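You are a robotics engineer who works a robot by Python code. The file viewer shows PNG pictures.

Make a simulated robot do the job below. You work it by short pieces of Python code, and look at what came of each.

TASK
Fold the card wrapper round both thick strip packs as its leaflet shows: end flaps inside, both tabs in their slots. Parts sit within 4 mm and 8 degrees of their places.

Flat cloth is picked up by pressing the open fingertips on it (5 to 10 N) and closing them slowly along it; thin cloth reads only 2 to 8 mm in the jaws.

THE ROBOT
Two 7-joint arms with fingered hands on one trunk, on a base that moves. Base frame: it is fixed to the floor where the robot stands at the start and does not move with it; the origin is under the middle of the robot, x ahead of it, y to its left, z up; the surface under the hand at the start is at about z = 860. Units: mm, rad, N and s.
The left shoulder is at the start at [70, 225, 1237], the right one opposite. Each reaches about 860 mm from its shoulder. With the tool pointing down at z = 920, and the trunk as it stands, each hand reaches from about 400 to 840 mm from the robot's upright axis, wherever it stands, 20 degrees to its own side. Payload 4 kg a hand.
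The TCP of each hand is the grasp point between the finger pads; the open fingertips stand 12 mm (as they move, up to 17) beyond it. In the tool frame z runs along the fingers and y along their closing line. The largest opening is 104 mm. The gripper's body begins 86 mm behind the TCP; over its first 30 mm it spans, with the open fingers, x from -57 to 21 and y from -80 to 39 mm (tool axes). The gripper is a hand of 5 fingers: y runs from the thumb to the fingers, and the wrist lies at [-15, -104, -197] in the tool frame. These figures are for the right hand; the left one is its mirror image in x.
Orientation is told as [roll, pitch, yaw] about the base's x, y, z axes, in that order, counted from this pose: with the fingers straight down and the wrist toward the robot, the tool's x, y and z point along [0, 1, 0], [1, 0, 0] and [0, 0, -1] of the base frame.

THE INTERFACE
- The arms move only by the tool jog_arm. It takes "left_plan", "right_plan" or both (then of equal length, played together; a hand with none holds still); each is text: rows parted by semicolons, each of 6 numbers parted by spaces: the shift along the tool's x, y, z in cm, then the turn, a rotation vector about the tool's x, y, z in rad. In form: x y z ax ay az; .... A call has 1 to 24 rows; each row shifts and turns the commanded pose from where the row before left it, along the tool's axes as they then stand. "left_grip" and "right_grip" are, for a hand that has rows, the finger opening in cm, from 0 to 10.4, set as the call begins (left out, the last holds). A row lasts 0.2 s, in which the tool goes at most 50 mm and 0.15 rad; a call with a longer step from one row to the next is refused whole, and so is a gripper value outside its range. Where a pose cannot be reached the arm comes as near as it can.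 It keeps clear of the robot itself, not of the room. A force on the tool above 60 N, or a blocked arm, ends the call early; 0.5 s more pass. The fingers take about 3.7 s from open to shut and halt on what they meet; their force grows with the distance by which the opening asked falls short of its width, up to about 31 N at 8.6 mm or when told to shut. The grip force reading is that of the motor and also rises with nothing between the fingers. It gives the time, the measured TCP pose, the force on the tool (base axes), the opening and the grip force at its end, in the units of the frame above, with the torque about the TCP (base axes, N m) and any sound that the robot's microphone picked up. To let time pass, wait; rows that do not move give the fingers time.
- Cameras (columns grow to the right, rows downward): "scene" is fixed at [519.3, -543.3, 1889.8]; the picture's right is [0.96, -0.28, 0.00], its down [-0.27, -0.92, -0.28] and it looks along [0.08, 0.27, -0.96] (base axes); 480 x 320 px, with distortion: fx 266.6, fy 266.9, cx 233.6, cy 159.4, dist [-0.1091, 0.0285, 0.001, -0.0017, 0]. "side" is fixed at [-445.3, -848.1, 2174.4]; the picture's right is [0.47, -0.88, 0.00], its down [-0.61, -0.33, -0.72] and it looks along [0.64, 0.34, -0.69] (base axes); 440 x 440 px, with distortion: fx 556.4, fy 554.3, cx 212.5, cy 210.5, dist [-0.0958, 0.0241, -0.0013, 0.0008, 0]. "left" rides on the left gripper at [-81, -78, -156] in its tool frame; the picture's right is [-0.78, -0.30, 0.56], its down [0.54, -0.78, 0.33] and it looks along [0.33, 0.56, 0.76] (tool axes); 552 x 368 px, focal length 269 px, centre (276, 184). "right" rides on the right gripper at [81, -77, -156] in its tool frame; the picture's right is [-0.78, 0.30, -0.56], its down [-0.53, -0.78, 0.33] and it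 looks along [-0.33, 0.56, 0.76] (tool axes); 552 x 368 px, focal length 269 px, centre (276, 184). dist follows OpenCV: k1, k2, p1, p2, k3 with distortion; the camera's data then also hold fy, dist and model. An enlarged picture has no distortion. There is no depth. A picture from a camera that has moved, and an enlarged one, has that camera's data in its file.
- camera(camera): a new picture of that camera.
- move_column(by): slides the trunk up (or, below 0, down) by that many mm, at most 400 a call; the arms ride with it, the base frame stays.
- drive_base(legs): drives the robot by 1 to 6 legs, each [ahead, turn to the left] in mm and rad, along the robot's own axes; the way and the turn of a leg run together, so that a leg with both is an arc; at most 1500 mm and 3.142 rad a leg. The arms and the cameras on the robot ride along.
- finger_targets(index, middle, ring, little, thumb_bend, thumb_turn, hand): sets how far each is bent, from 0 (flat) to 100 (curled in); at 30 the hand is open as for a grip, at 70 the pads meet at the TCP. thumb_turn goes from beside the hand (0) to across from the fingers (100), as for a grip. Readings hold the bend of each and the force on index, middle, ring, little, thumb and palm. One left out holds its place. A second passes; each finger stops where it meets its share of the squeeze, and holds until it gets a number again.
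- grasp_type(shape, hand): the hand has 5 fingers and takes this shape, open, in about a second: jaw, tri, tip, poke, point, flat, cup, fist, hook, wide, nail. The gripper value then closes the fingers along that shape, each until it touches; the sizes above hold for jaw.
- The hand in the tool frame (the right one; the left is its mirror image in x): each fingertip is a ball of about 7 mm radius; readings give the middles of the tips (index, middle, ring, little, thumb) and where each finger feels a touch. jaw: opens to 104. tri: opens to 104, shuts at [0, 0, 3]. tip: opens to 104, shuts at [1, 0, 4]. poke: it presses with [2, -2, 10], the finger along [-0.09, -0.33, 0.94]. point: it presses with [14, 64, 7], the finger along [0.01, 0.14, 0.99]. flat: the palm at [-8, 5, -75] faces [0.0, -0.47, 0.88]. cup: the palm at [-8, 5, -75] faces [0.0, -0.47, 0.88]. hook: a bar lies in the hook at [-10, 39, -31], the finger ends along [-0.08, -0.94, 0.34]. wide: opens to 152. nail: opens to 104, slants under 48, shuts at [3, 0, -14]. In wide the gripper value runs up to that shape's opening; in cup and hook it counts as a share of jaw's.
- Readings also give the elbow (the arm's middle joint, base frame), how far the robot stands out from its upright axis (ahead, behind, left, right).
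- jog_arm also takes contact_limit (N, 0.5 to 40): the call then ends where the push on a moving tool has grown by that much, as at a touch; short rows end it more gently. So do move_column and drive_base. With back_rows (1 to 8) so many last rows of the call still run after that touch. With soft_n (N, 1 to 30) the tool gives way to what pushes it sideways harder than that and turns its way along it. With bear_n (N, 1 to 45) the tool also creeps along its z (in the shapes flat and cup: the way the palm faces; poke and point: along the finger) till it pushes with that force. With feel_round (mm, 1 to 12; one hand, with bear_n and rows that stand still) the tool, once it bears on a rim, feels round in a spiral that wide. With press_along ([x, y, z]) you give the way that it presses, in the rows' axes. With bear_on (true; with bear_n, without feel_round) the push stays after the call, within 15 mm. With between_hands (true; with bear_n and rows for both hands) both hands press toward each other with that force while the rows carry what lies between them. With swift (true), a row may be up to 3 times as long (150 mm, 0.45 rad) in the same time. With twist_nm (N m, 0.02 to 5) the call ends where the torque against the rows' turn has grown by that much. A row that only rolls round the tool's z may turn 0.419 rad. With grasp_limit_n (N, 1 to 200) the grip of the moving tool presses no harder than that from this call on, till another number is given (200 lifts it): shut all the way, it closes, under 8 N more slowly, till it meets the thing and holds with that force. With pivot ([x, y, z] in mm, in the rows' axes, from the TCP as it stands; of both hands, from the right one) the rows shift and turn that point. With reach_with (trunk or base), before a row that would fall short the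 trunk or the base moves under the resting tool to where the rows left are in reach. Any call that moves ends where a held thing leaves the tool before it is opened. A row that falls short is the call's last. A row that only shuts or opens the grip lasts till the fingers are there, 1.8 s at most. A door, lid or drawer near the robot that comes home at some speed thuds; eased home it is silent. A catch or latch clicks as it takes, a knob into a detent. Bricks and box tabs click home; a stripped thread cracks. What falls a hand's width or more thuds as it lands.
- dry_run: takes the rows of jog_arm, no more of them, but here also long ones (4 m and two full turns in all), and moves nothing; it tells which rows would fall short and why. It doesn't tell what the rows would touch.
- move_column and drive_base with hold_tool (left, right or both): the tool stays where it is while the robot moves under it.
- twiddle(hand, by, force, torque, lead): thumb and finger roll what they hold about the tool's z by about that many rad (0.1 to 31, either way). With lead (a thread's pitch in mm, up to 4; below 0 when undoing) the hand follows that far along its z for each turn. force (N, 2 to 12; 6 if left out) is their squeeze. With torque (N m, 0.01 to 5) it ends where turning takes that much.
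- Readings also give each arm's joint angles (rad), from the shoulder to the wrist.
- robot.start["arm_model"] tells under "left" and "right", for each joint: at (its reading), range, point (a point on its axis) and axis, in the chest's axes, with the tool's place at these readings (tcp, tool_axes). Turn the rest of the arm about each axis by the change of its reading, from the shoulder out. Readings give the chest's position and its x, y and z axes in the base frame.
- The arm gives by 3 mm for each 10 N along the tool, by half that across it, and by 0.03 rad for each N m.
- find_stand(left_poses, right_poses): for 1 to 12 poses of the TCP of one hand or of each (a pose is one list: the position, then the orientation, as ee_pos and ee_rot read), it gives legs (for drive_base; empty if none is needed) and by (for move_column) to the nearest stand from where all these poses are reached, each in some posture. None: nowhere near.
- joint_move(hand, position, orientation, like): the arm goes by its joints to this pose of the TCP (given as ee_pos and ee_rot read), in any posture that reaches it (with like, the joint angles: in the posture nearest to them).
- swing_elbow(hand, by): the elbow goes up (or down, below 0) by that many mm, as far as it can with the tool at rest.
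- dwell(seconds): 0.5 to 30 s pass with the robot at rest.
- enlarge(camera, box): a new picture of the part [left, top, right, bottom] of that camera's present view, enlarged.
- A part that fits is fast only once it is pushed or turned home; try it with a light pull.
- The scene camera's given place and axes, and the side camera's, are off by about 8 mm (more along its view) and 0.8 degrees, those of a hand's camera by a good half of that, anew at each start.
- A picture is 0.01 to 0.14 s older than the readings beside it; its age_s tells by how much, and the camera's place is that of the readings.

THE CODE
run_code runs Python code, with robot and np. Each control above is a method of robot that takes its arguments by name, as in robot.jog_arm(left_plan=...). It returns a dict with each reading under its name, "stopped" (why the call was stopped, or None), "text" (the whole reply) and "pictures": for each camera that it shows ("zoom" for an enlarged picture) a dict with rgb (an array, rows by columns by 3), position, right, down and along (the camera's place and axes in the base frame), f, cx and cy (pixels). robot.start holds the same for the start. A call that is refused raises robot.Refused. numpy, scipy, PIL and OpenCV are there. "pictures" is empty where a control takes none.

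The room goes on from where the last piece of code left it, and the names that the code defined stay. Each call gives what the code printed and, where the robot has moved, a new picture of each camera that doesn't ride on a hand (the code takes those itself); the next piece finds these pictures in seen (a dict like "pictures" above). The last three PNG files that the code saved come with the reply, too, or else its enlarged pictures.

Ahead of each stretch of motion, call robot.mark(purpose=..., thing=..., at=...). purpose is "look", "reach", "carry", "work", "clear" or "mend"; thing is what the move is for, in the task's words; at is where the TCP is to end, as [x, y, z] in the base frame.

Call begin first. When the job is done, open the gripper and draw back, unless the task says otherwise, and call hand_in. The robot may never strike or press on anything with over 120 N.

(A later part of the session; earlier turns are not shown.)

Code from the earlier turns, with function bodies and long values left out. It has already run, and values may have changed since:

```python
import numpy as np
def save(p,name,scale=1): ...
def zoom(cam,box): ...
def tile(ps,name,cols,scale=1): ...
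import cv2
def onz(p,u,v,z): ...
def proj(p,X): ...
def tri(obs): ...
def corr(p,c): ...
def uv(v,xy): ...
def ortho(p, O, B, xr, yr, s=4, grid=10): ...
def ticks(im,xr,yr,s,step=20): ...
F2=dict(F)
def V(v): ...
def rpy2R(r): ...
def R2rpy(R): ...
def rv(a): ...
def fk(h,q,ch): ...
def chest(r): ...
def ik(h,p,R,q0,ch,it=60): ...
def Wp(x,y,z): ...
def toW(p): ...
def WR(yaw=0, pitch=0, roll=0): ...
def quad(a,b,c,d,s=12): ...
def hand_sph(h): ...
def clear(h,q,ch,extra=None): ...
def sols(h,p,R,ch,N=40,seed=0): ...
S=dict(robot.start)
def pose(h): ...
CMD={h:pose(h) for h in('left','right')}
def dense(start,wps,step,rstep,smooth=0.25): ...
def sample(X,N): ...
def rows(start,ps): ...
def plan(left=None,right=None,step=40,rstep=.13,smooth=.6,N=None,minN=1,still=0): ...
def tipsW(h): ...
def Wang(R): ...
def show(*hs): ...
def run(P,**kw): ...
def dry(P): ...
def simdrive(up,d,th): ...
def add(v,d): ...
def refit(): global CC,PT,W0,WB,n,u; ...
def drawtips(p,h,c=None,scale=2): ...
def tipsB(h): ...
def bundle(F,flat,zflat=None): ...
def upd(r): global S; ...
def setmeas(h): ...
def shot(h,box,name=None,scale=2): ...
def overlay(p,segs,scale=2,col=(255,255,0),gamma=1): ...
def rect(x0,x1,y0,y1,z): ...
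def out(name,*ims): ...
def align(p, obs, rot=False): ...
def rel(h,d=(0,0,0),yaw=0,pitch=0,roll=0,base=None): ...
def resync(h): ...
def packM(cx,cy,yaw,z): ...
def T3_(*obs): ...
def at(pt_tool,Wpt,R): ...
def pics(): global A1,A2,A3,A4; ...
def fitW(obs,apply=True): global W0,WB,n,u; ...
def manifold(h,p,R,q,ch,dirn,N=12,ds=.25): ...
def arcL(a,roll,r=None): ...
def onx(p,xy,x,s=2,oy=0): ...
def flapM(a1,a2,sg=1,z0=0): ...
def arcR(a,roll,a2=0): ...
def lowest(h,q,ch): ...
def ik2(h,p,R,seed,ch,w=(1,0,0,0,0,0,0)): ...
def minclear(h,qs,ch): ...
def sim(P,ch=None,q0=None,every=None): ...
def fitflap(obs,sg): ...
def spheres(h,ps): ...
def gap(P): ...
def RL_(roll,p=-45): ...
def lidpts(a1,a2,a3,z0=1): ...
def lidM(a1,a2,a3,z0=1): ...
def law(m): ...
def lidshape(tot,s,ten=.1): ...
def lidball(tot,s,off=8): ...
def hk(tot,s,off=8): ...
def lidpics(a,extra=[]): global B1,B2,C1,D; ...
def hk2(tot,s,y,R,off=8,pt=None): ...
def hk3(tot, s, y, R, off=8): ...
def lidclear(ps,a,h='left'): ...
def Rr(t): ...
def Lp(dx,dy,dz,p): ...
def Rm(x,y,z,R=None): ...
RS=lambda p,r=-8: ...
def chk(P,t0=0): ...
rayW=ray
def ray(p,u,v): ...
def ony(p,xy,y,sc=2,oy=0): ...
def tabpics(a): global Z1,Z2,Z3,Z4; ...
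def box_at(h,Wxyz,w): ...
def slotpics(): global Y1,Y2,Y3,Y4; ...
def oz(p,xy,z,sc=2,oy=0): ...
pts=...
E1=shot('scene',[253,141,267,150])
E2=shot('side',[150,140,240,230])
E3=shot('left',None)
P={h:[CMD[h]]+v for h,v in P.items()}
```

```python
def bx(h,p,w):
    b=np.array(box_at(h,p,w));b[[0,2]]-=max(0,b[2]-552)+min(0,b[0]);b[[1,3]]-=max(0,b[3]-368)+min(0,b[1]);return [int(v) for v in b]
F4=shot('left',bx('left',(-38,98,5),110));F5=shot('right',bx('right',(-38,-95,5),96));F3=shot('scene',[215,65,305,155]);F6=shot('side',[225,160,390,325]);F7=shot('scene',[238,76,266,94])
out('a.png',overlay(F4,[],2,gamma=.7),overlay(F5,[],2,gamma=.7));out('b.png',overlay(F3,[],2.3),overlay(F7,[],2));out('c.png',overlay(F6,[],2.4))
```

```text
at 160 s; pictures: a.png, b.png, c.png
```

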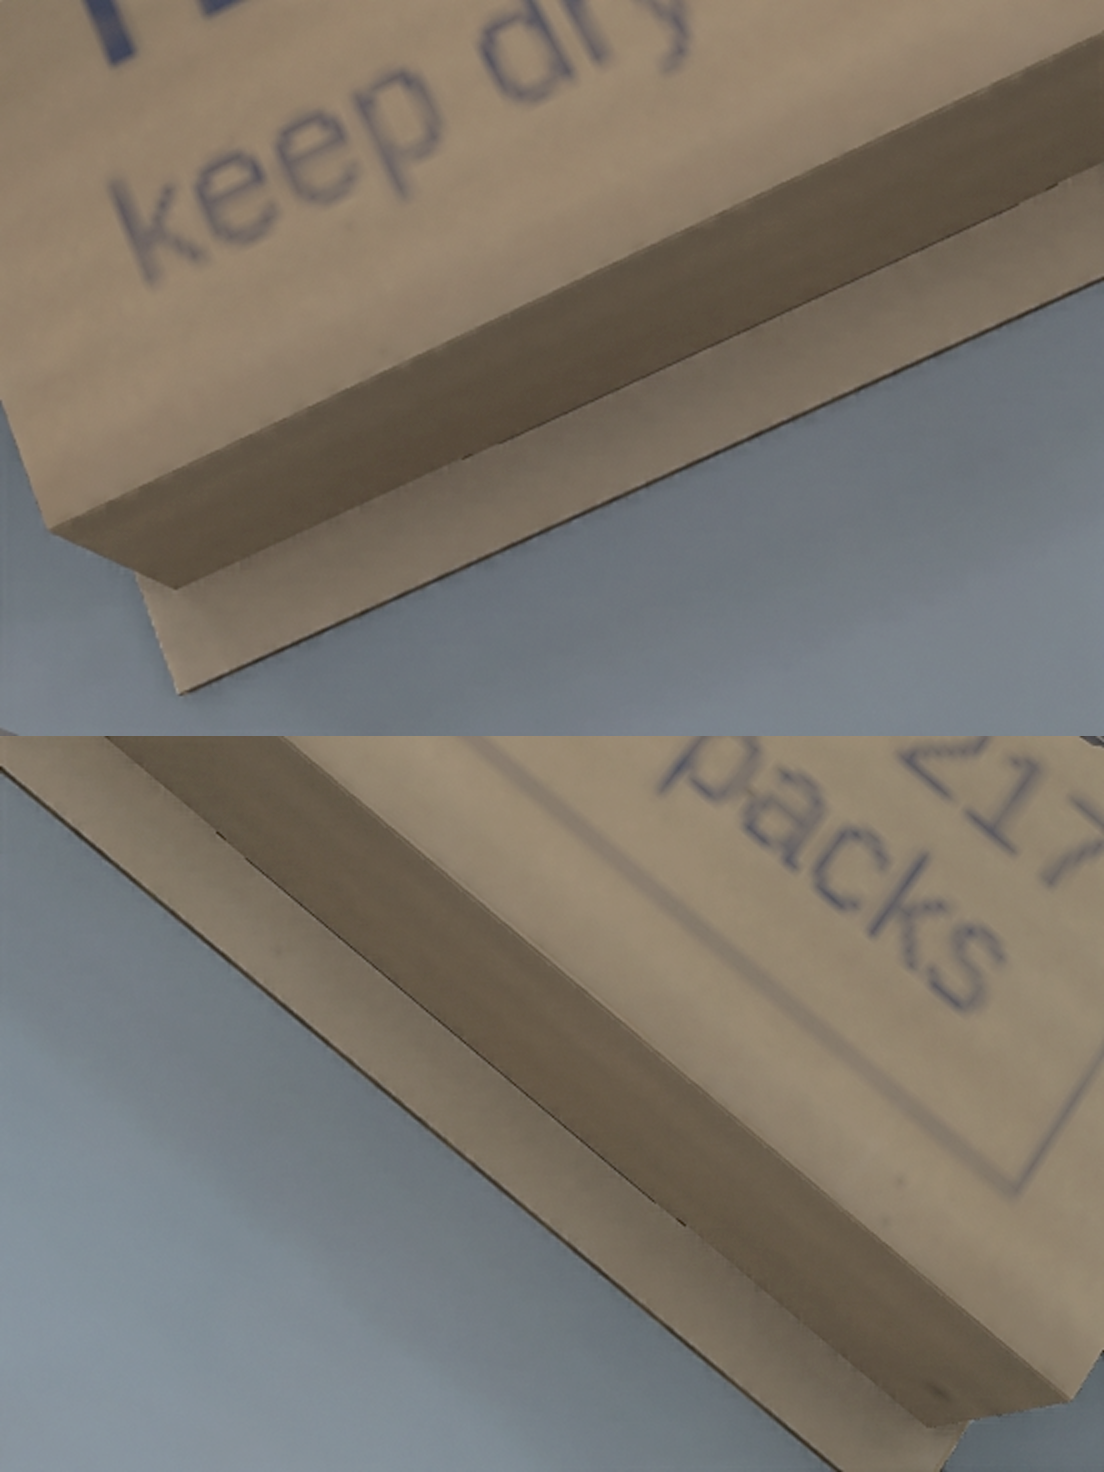

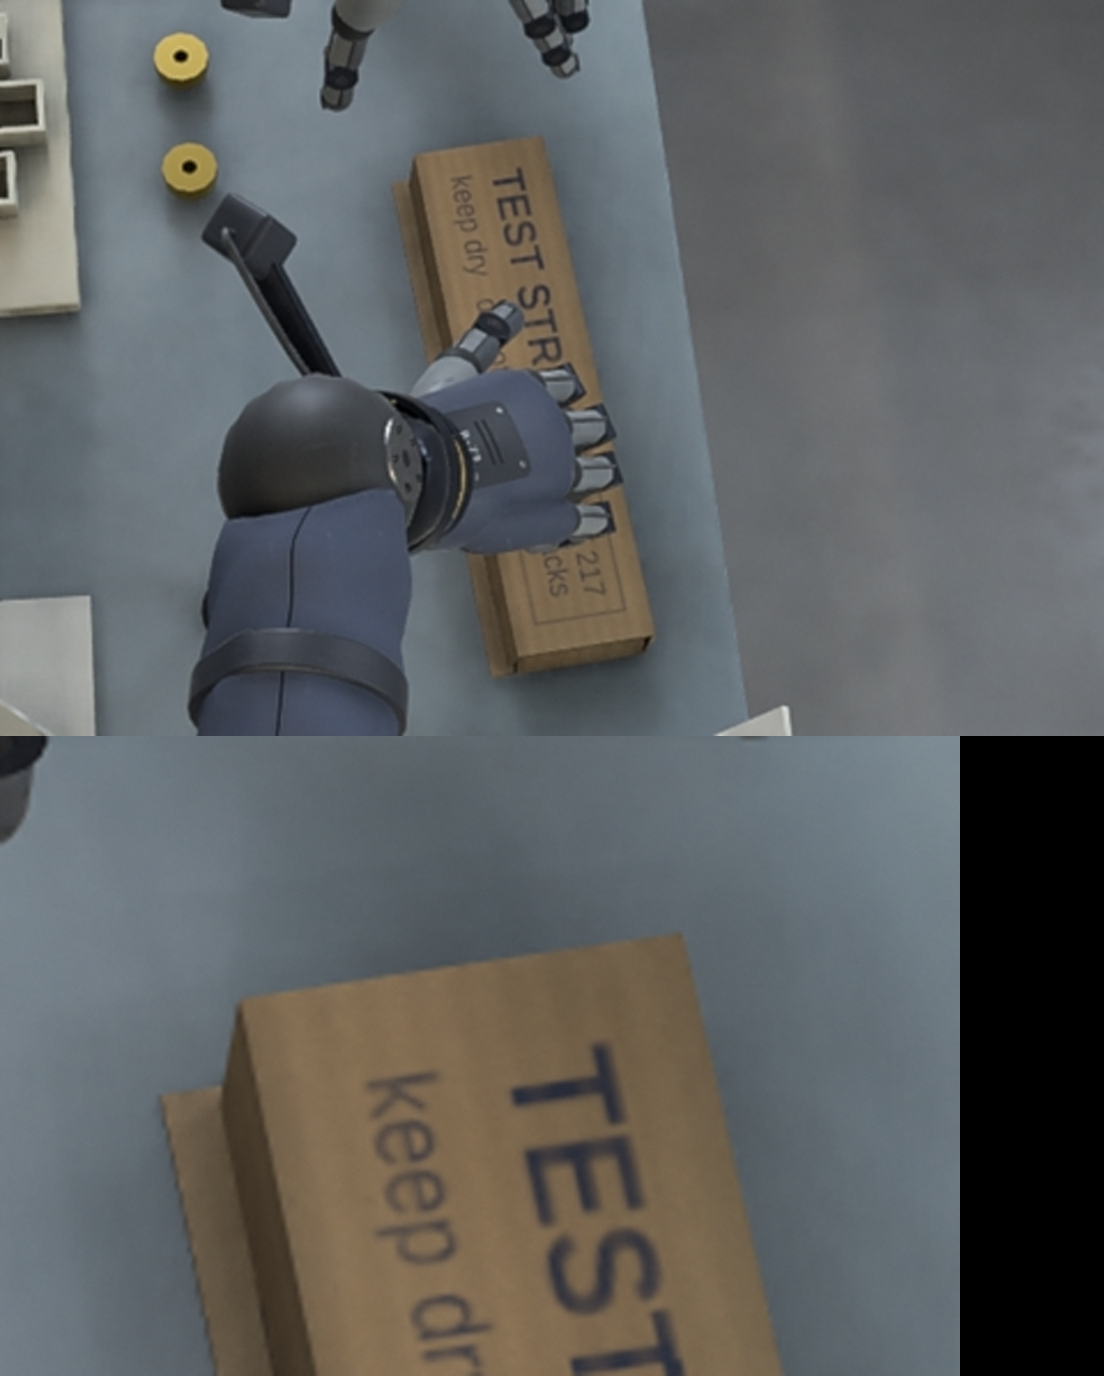

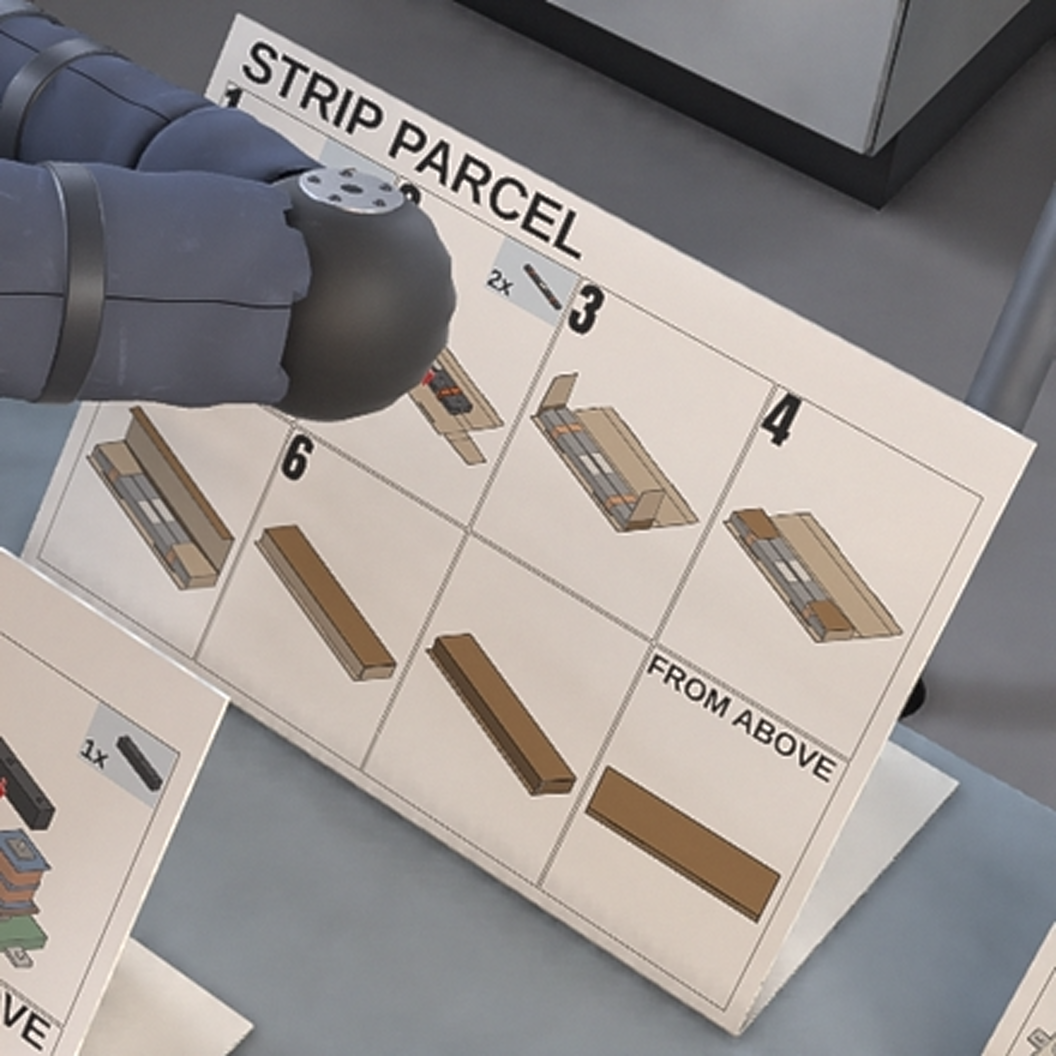

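```python
P=plan(right=[rel('right',(-30,0,45))],N=8);sim(P);gap(P)
robot.mark(purpose='clear',thing='closed parcel',at=[float(x) for x in P['right'][-1][0]])
r=run(P,right_grip=10.4);show()
F4=shot('left',bx('left',(-38,98,5),110));F5=shot('right',bx('right',(-25,-60,5),150))
out('a.png',overlay(F4,[],2,gamma=.7),overlay(F5,[],2,gamma=.7))
out('b.png',cv2.resize(robot.start['pictures']['scene']['rgb'].astype('uint8'),None,fx=2,fy=2),cv2.resize(robot.camera(camera='scene')['pictures']['scene']['rgb'].astype('uint8'),None,fx=2,fy=2))
```

```text
right 8 rows err 0.0 qmin [ 1.32  0.85 -1.7   2.18  0.78 -1.11  1.32] qmax [ 1.39  0.89 -1.66  2.31  0.85 -1.02  1.36] elbow end [ 468. -531. 1268.] {'TY': (90, 8), 'SP': (102, 27), 'AP': (403, 30), 'post': (89, 32)}
hand gap (92, 0, (np.int64(10), np.int64(10)))
t 161.9 stopped: None | chest [259.3, -21.0, 1310.5] []
left W [-28.5 127.1 126.6] ypr [-0.2 -4.8 -7.7] cmd-meas [-0.7 -0.4 -0.6] F_W [-0.5 -0.5  0. ] T_W [-0.01  0.02 -0.01] open 94.7 gf 0.0 ff [0.0, 0.1, 0.1, 0.0, 0.0, 0.0]
   elbow [573.5, 387.3, 1141.2] q [0.77, 0.822, -1.157, 2.189, 0.365, -1.34, 1.321] {'TY': (188, 34), 'SP': (334, 34), 'AP': (133, 29), 'post': (227, 32)}
   tipsW [[27.7, 121.1, 128.3], [28.1, 138.2, 126.1], [27.8, 154.9, 127.6], [25.0, 173.3, 143.8], [-85.6, 126.7, 119.2]]
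right W [-103.7  -90.5  174.6] ypr [14.8  8.7  9.9] cmd-meas [-0.1 -0.8  0.8] F_W [ 0.2  0.5 -0.3] T_W [0.01 0.01 0.03] open 39.9 gf 0.1 ff [0.1, 0.1, 0.1, 0.0, 0.0, 0.0]
   elbow [466.7, -533.9, 1265.7] q [1.377, 0.89, -1.651, 2.313, 0.859, -1.115, 1.349] {'TY': (101, 8), 'SP': (121, 29), 'AP': (411, 30), 'post': (121, 32)}
   tipsW [[-72.0, -75.5, 189.2], [-64.2, -91.1, 178.7], [-64.1, -110.2, 180.4], [-66.1, -134.4, 192.1], [-65.0, -36.6, 219.1]]
at 162 s; pictures: scene, side, a.png, b.png
```

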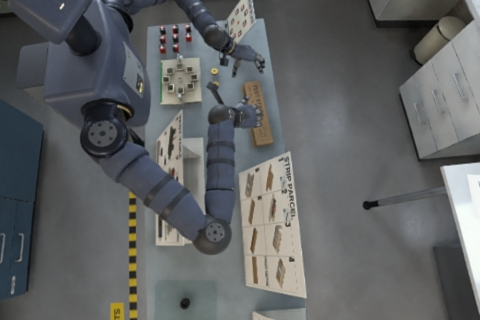

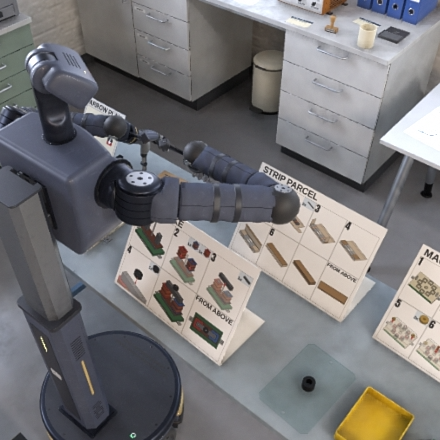

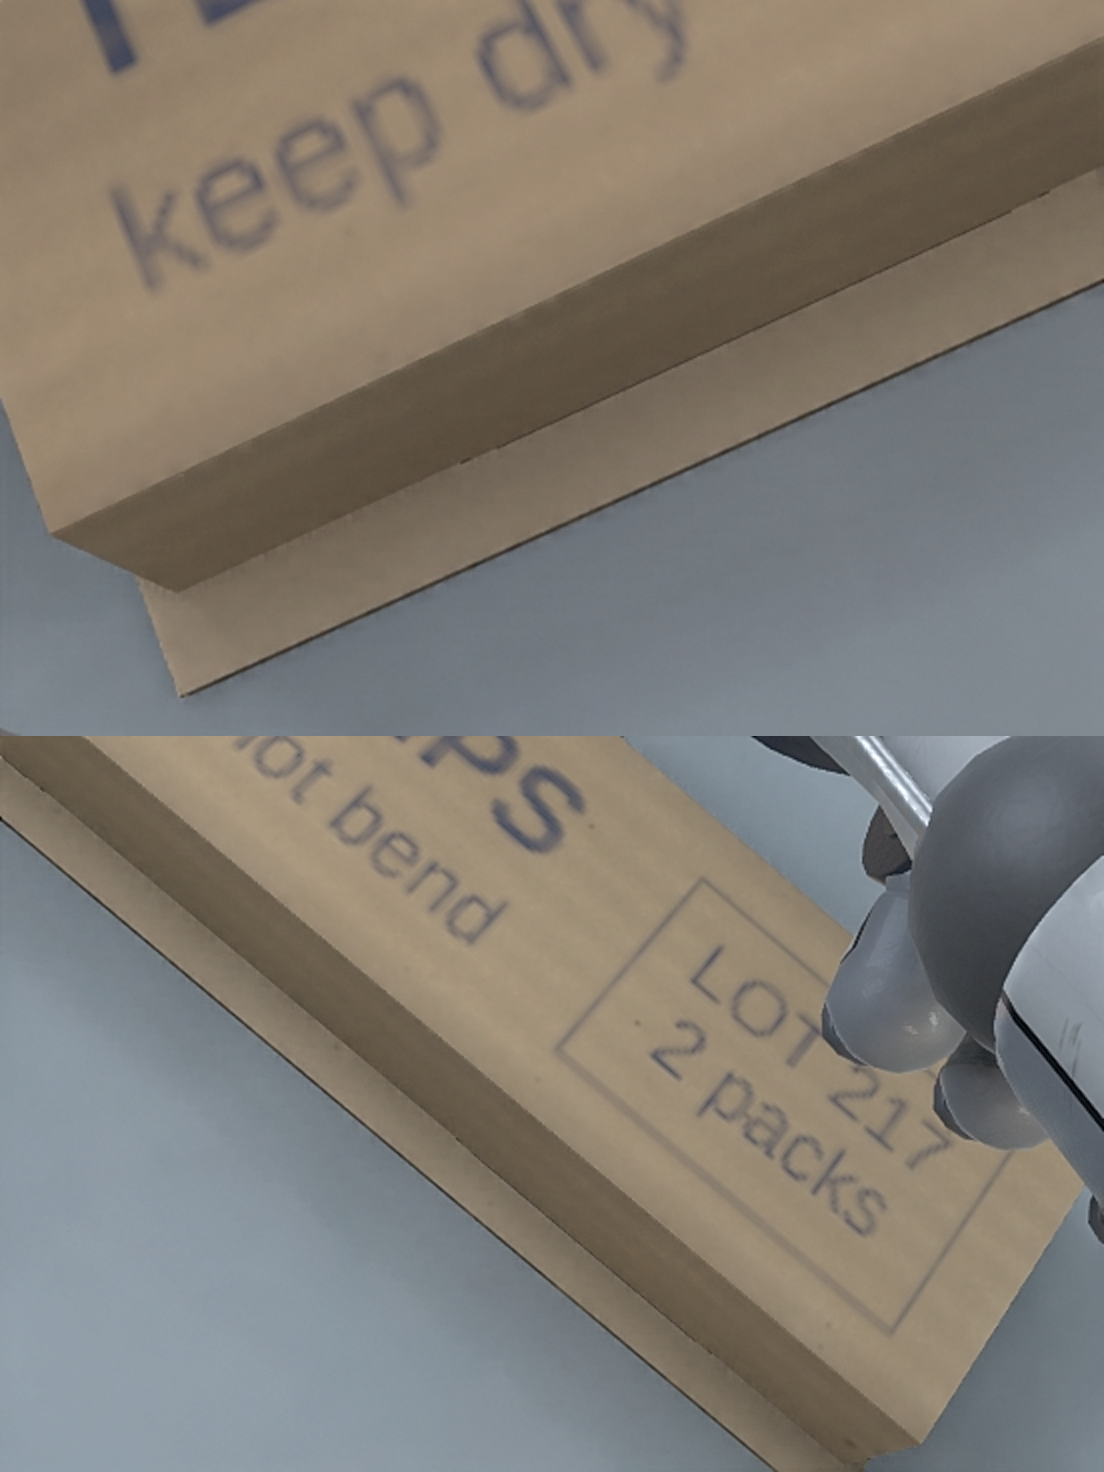

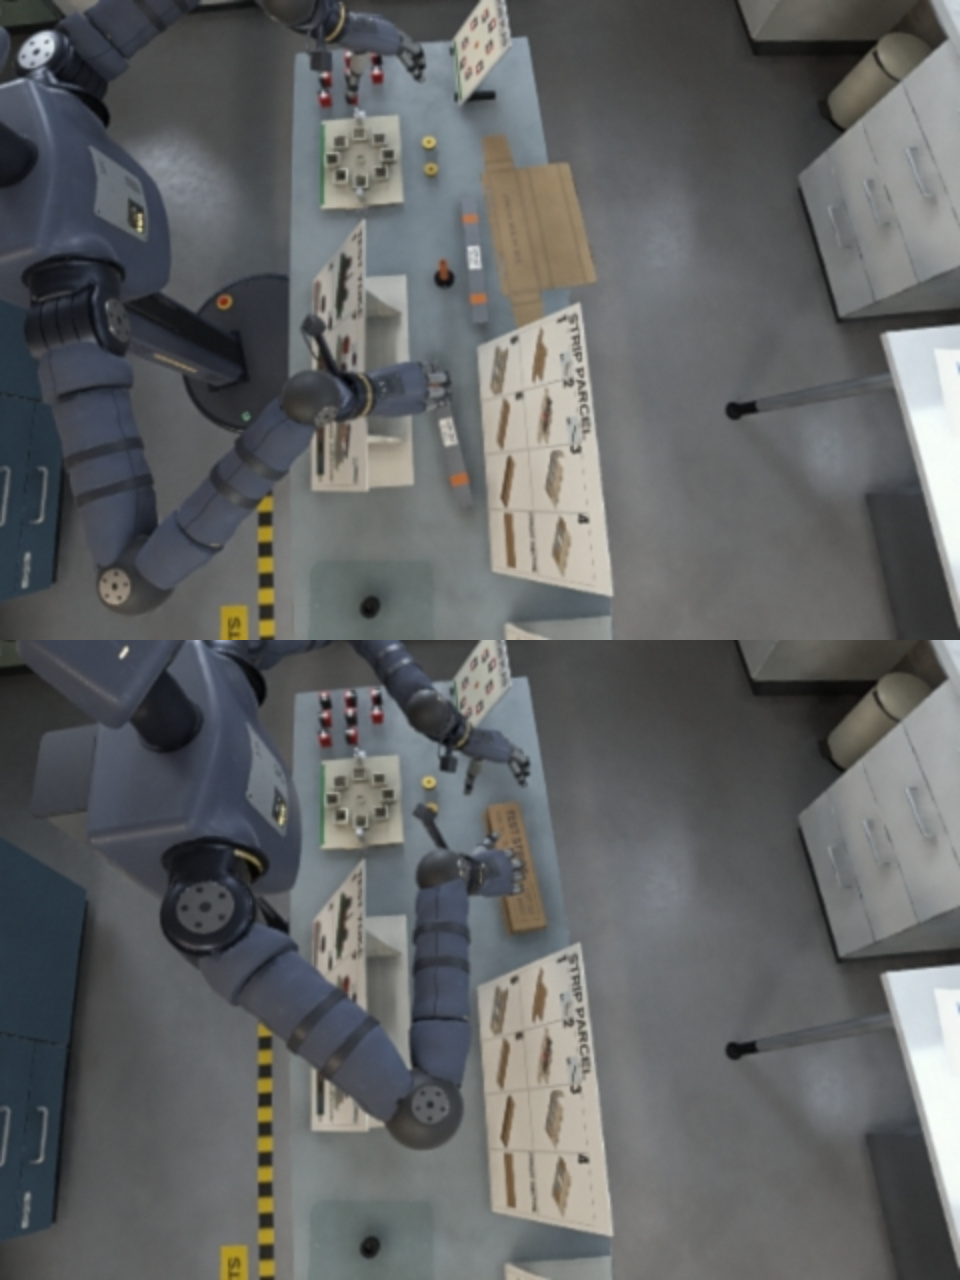

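```python
out('a.png',overlay(shot('right',None),[((-167,-91,0),(-167,-91,88))],2,gamma=.8))
```

```text
at 162 s; pictures: a.png
```

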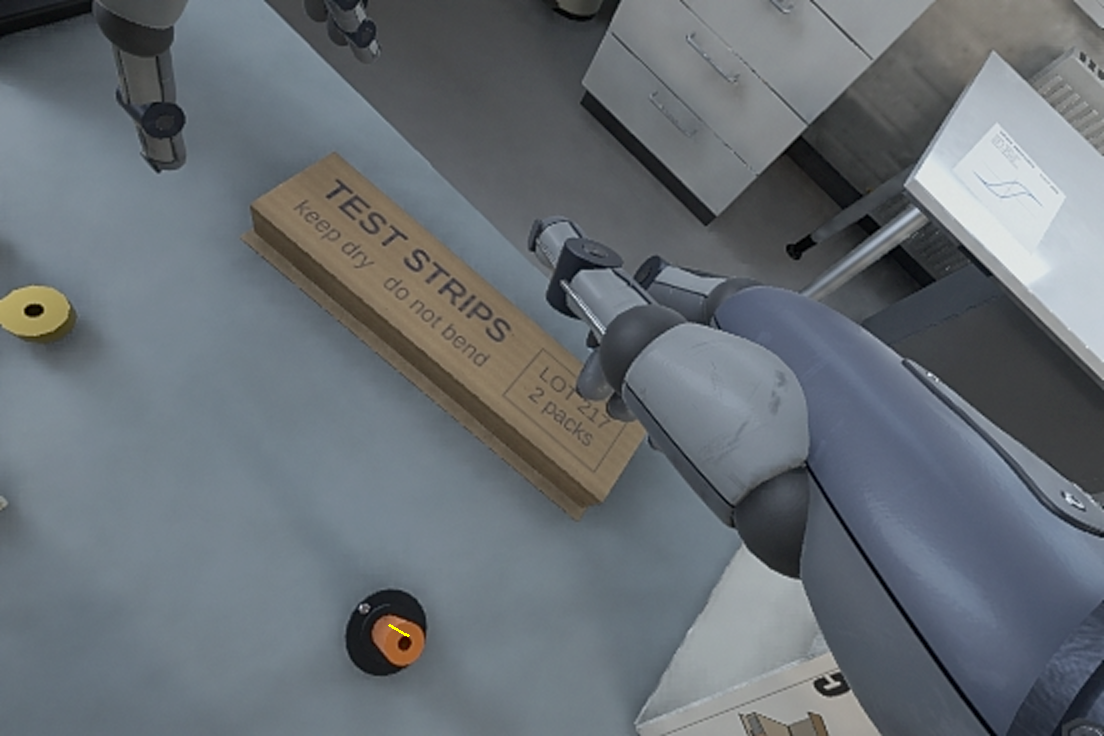

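Request:
hand_in()

```text
Handed in.
```

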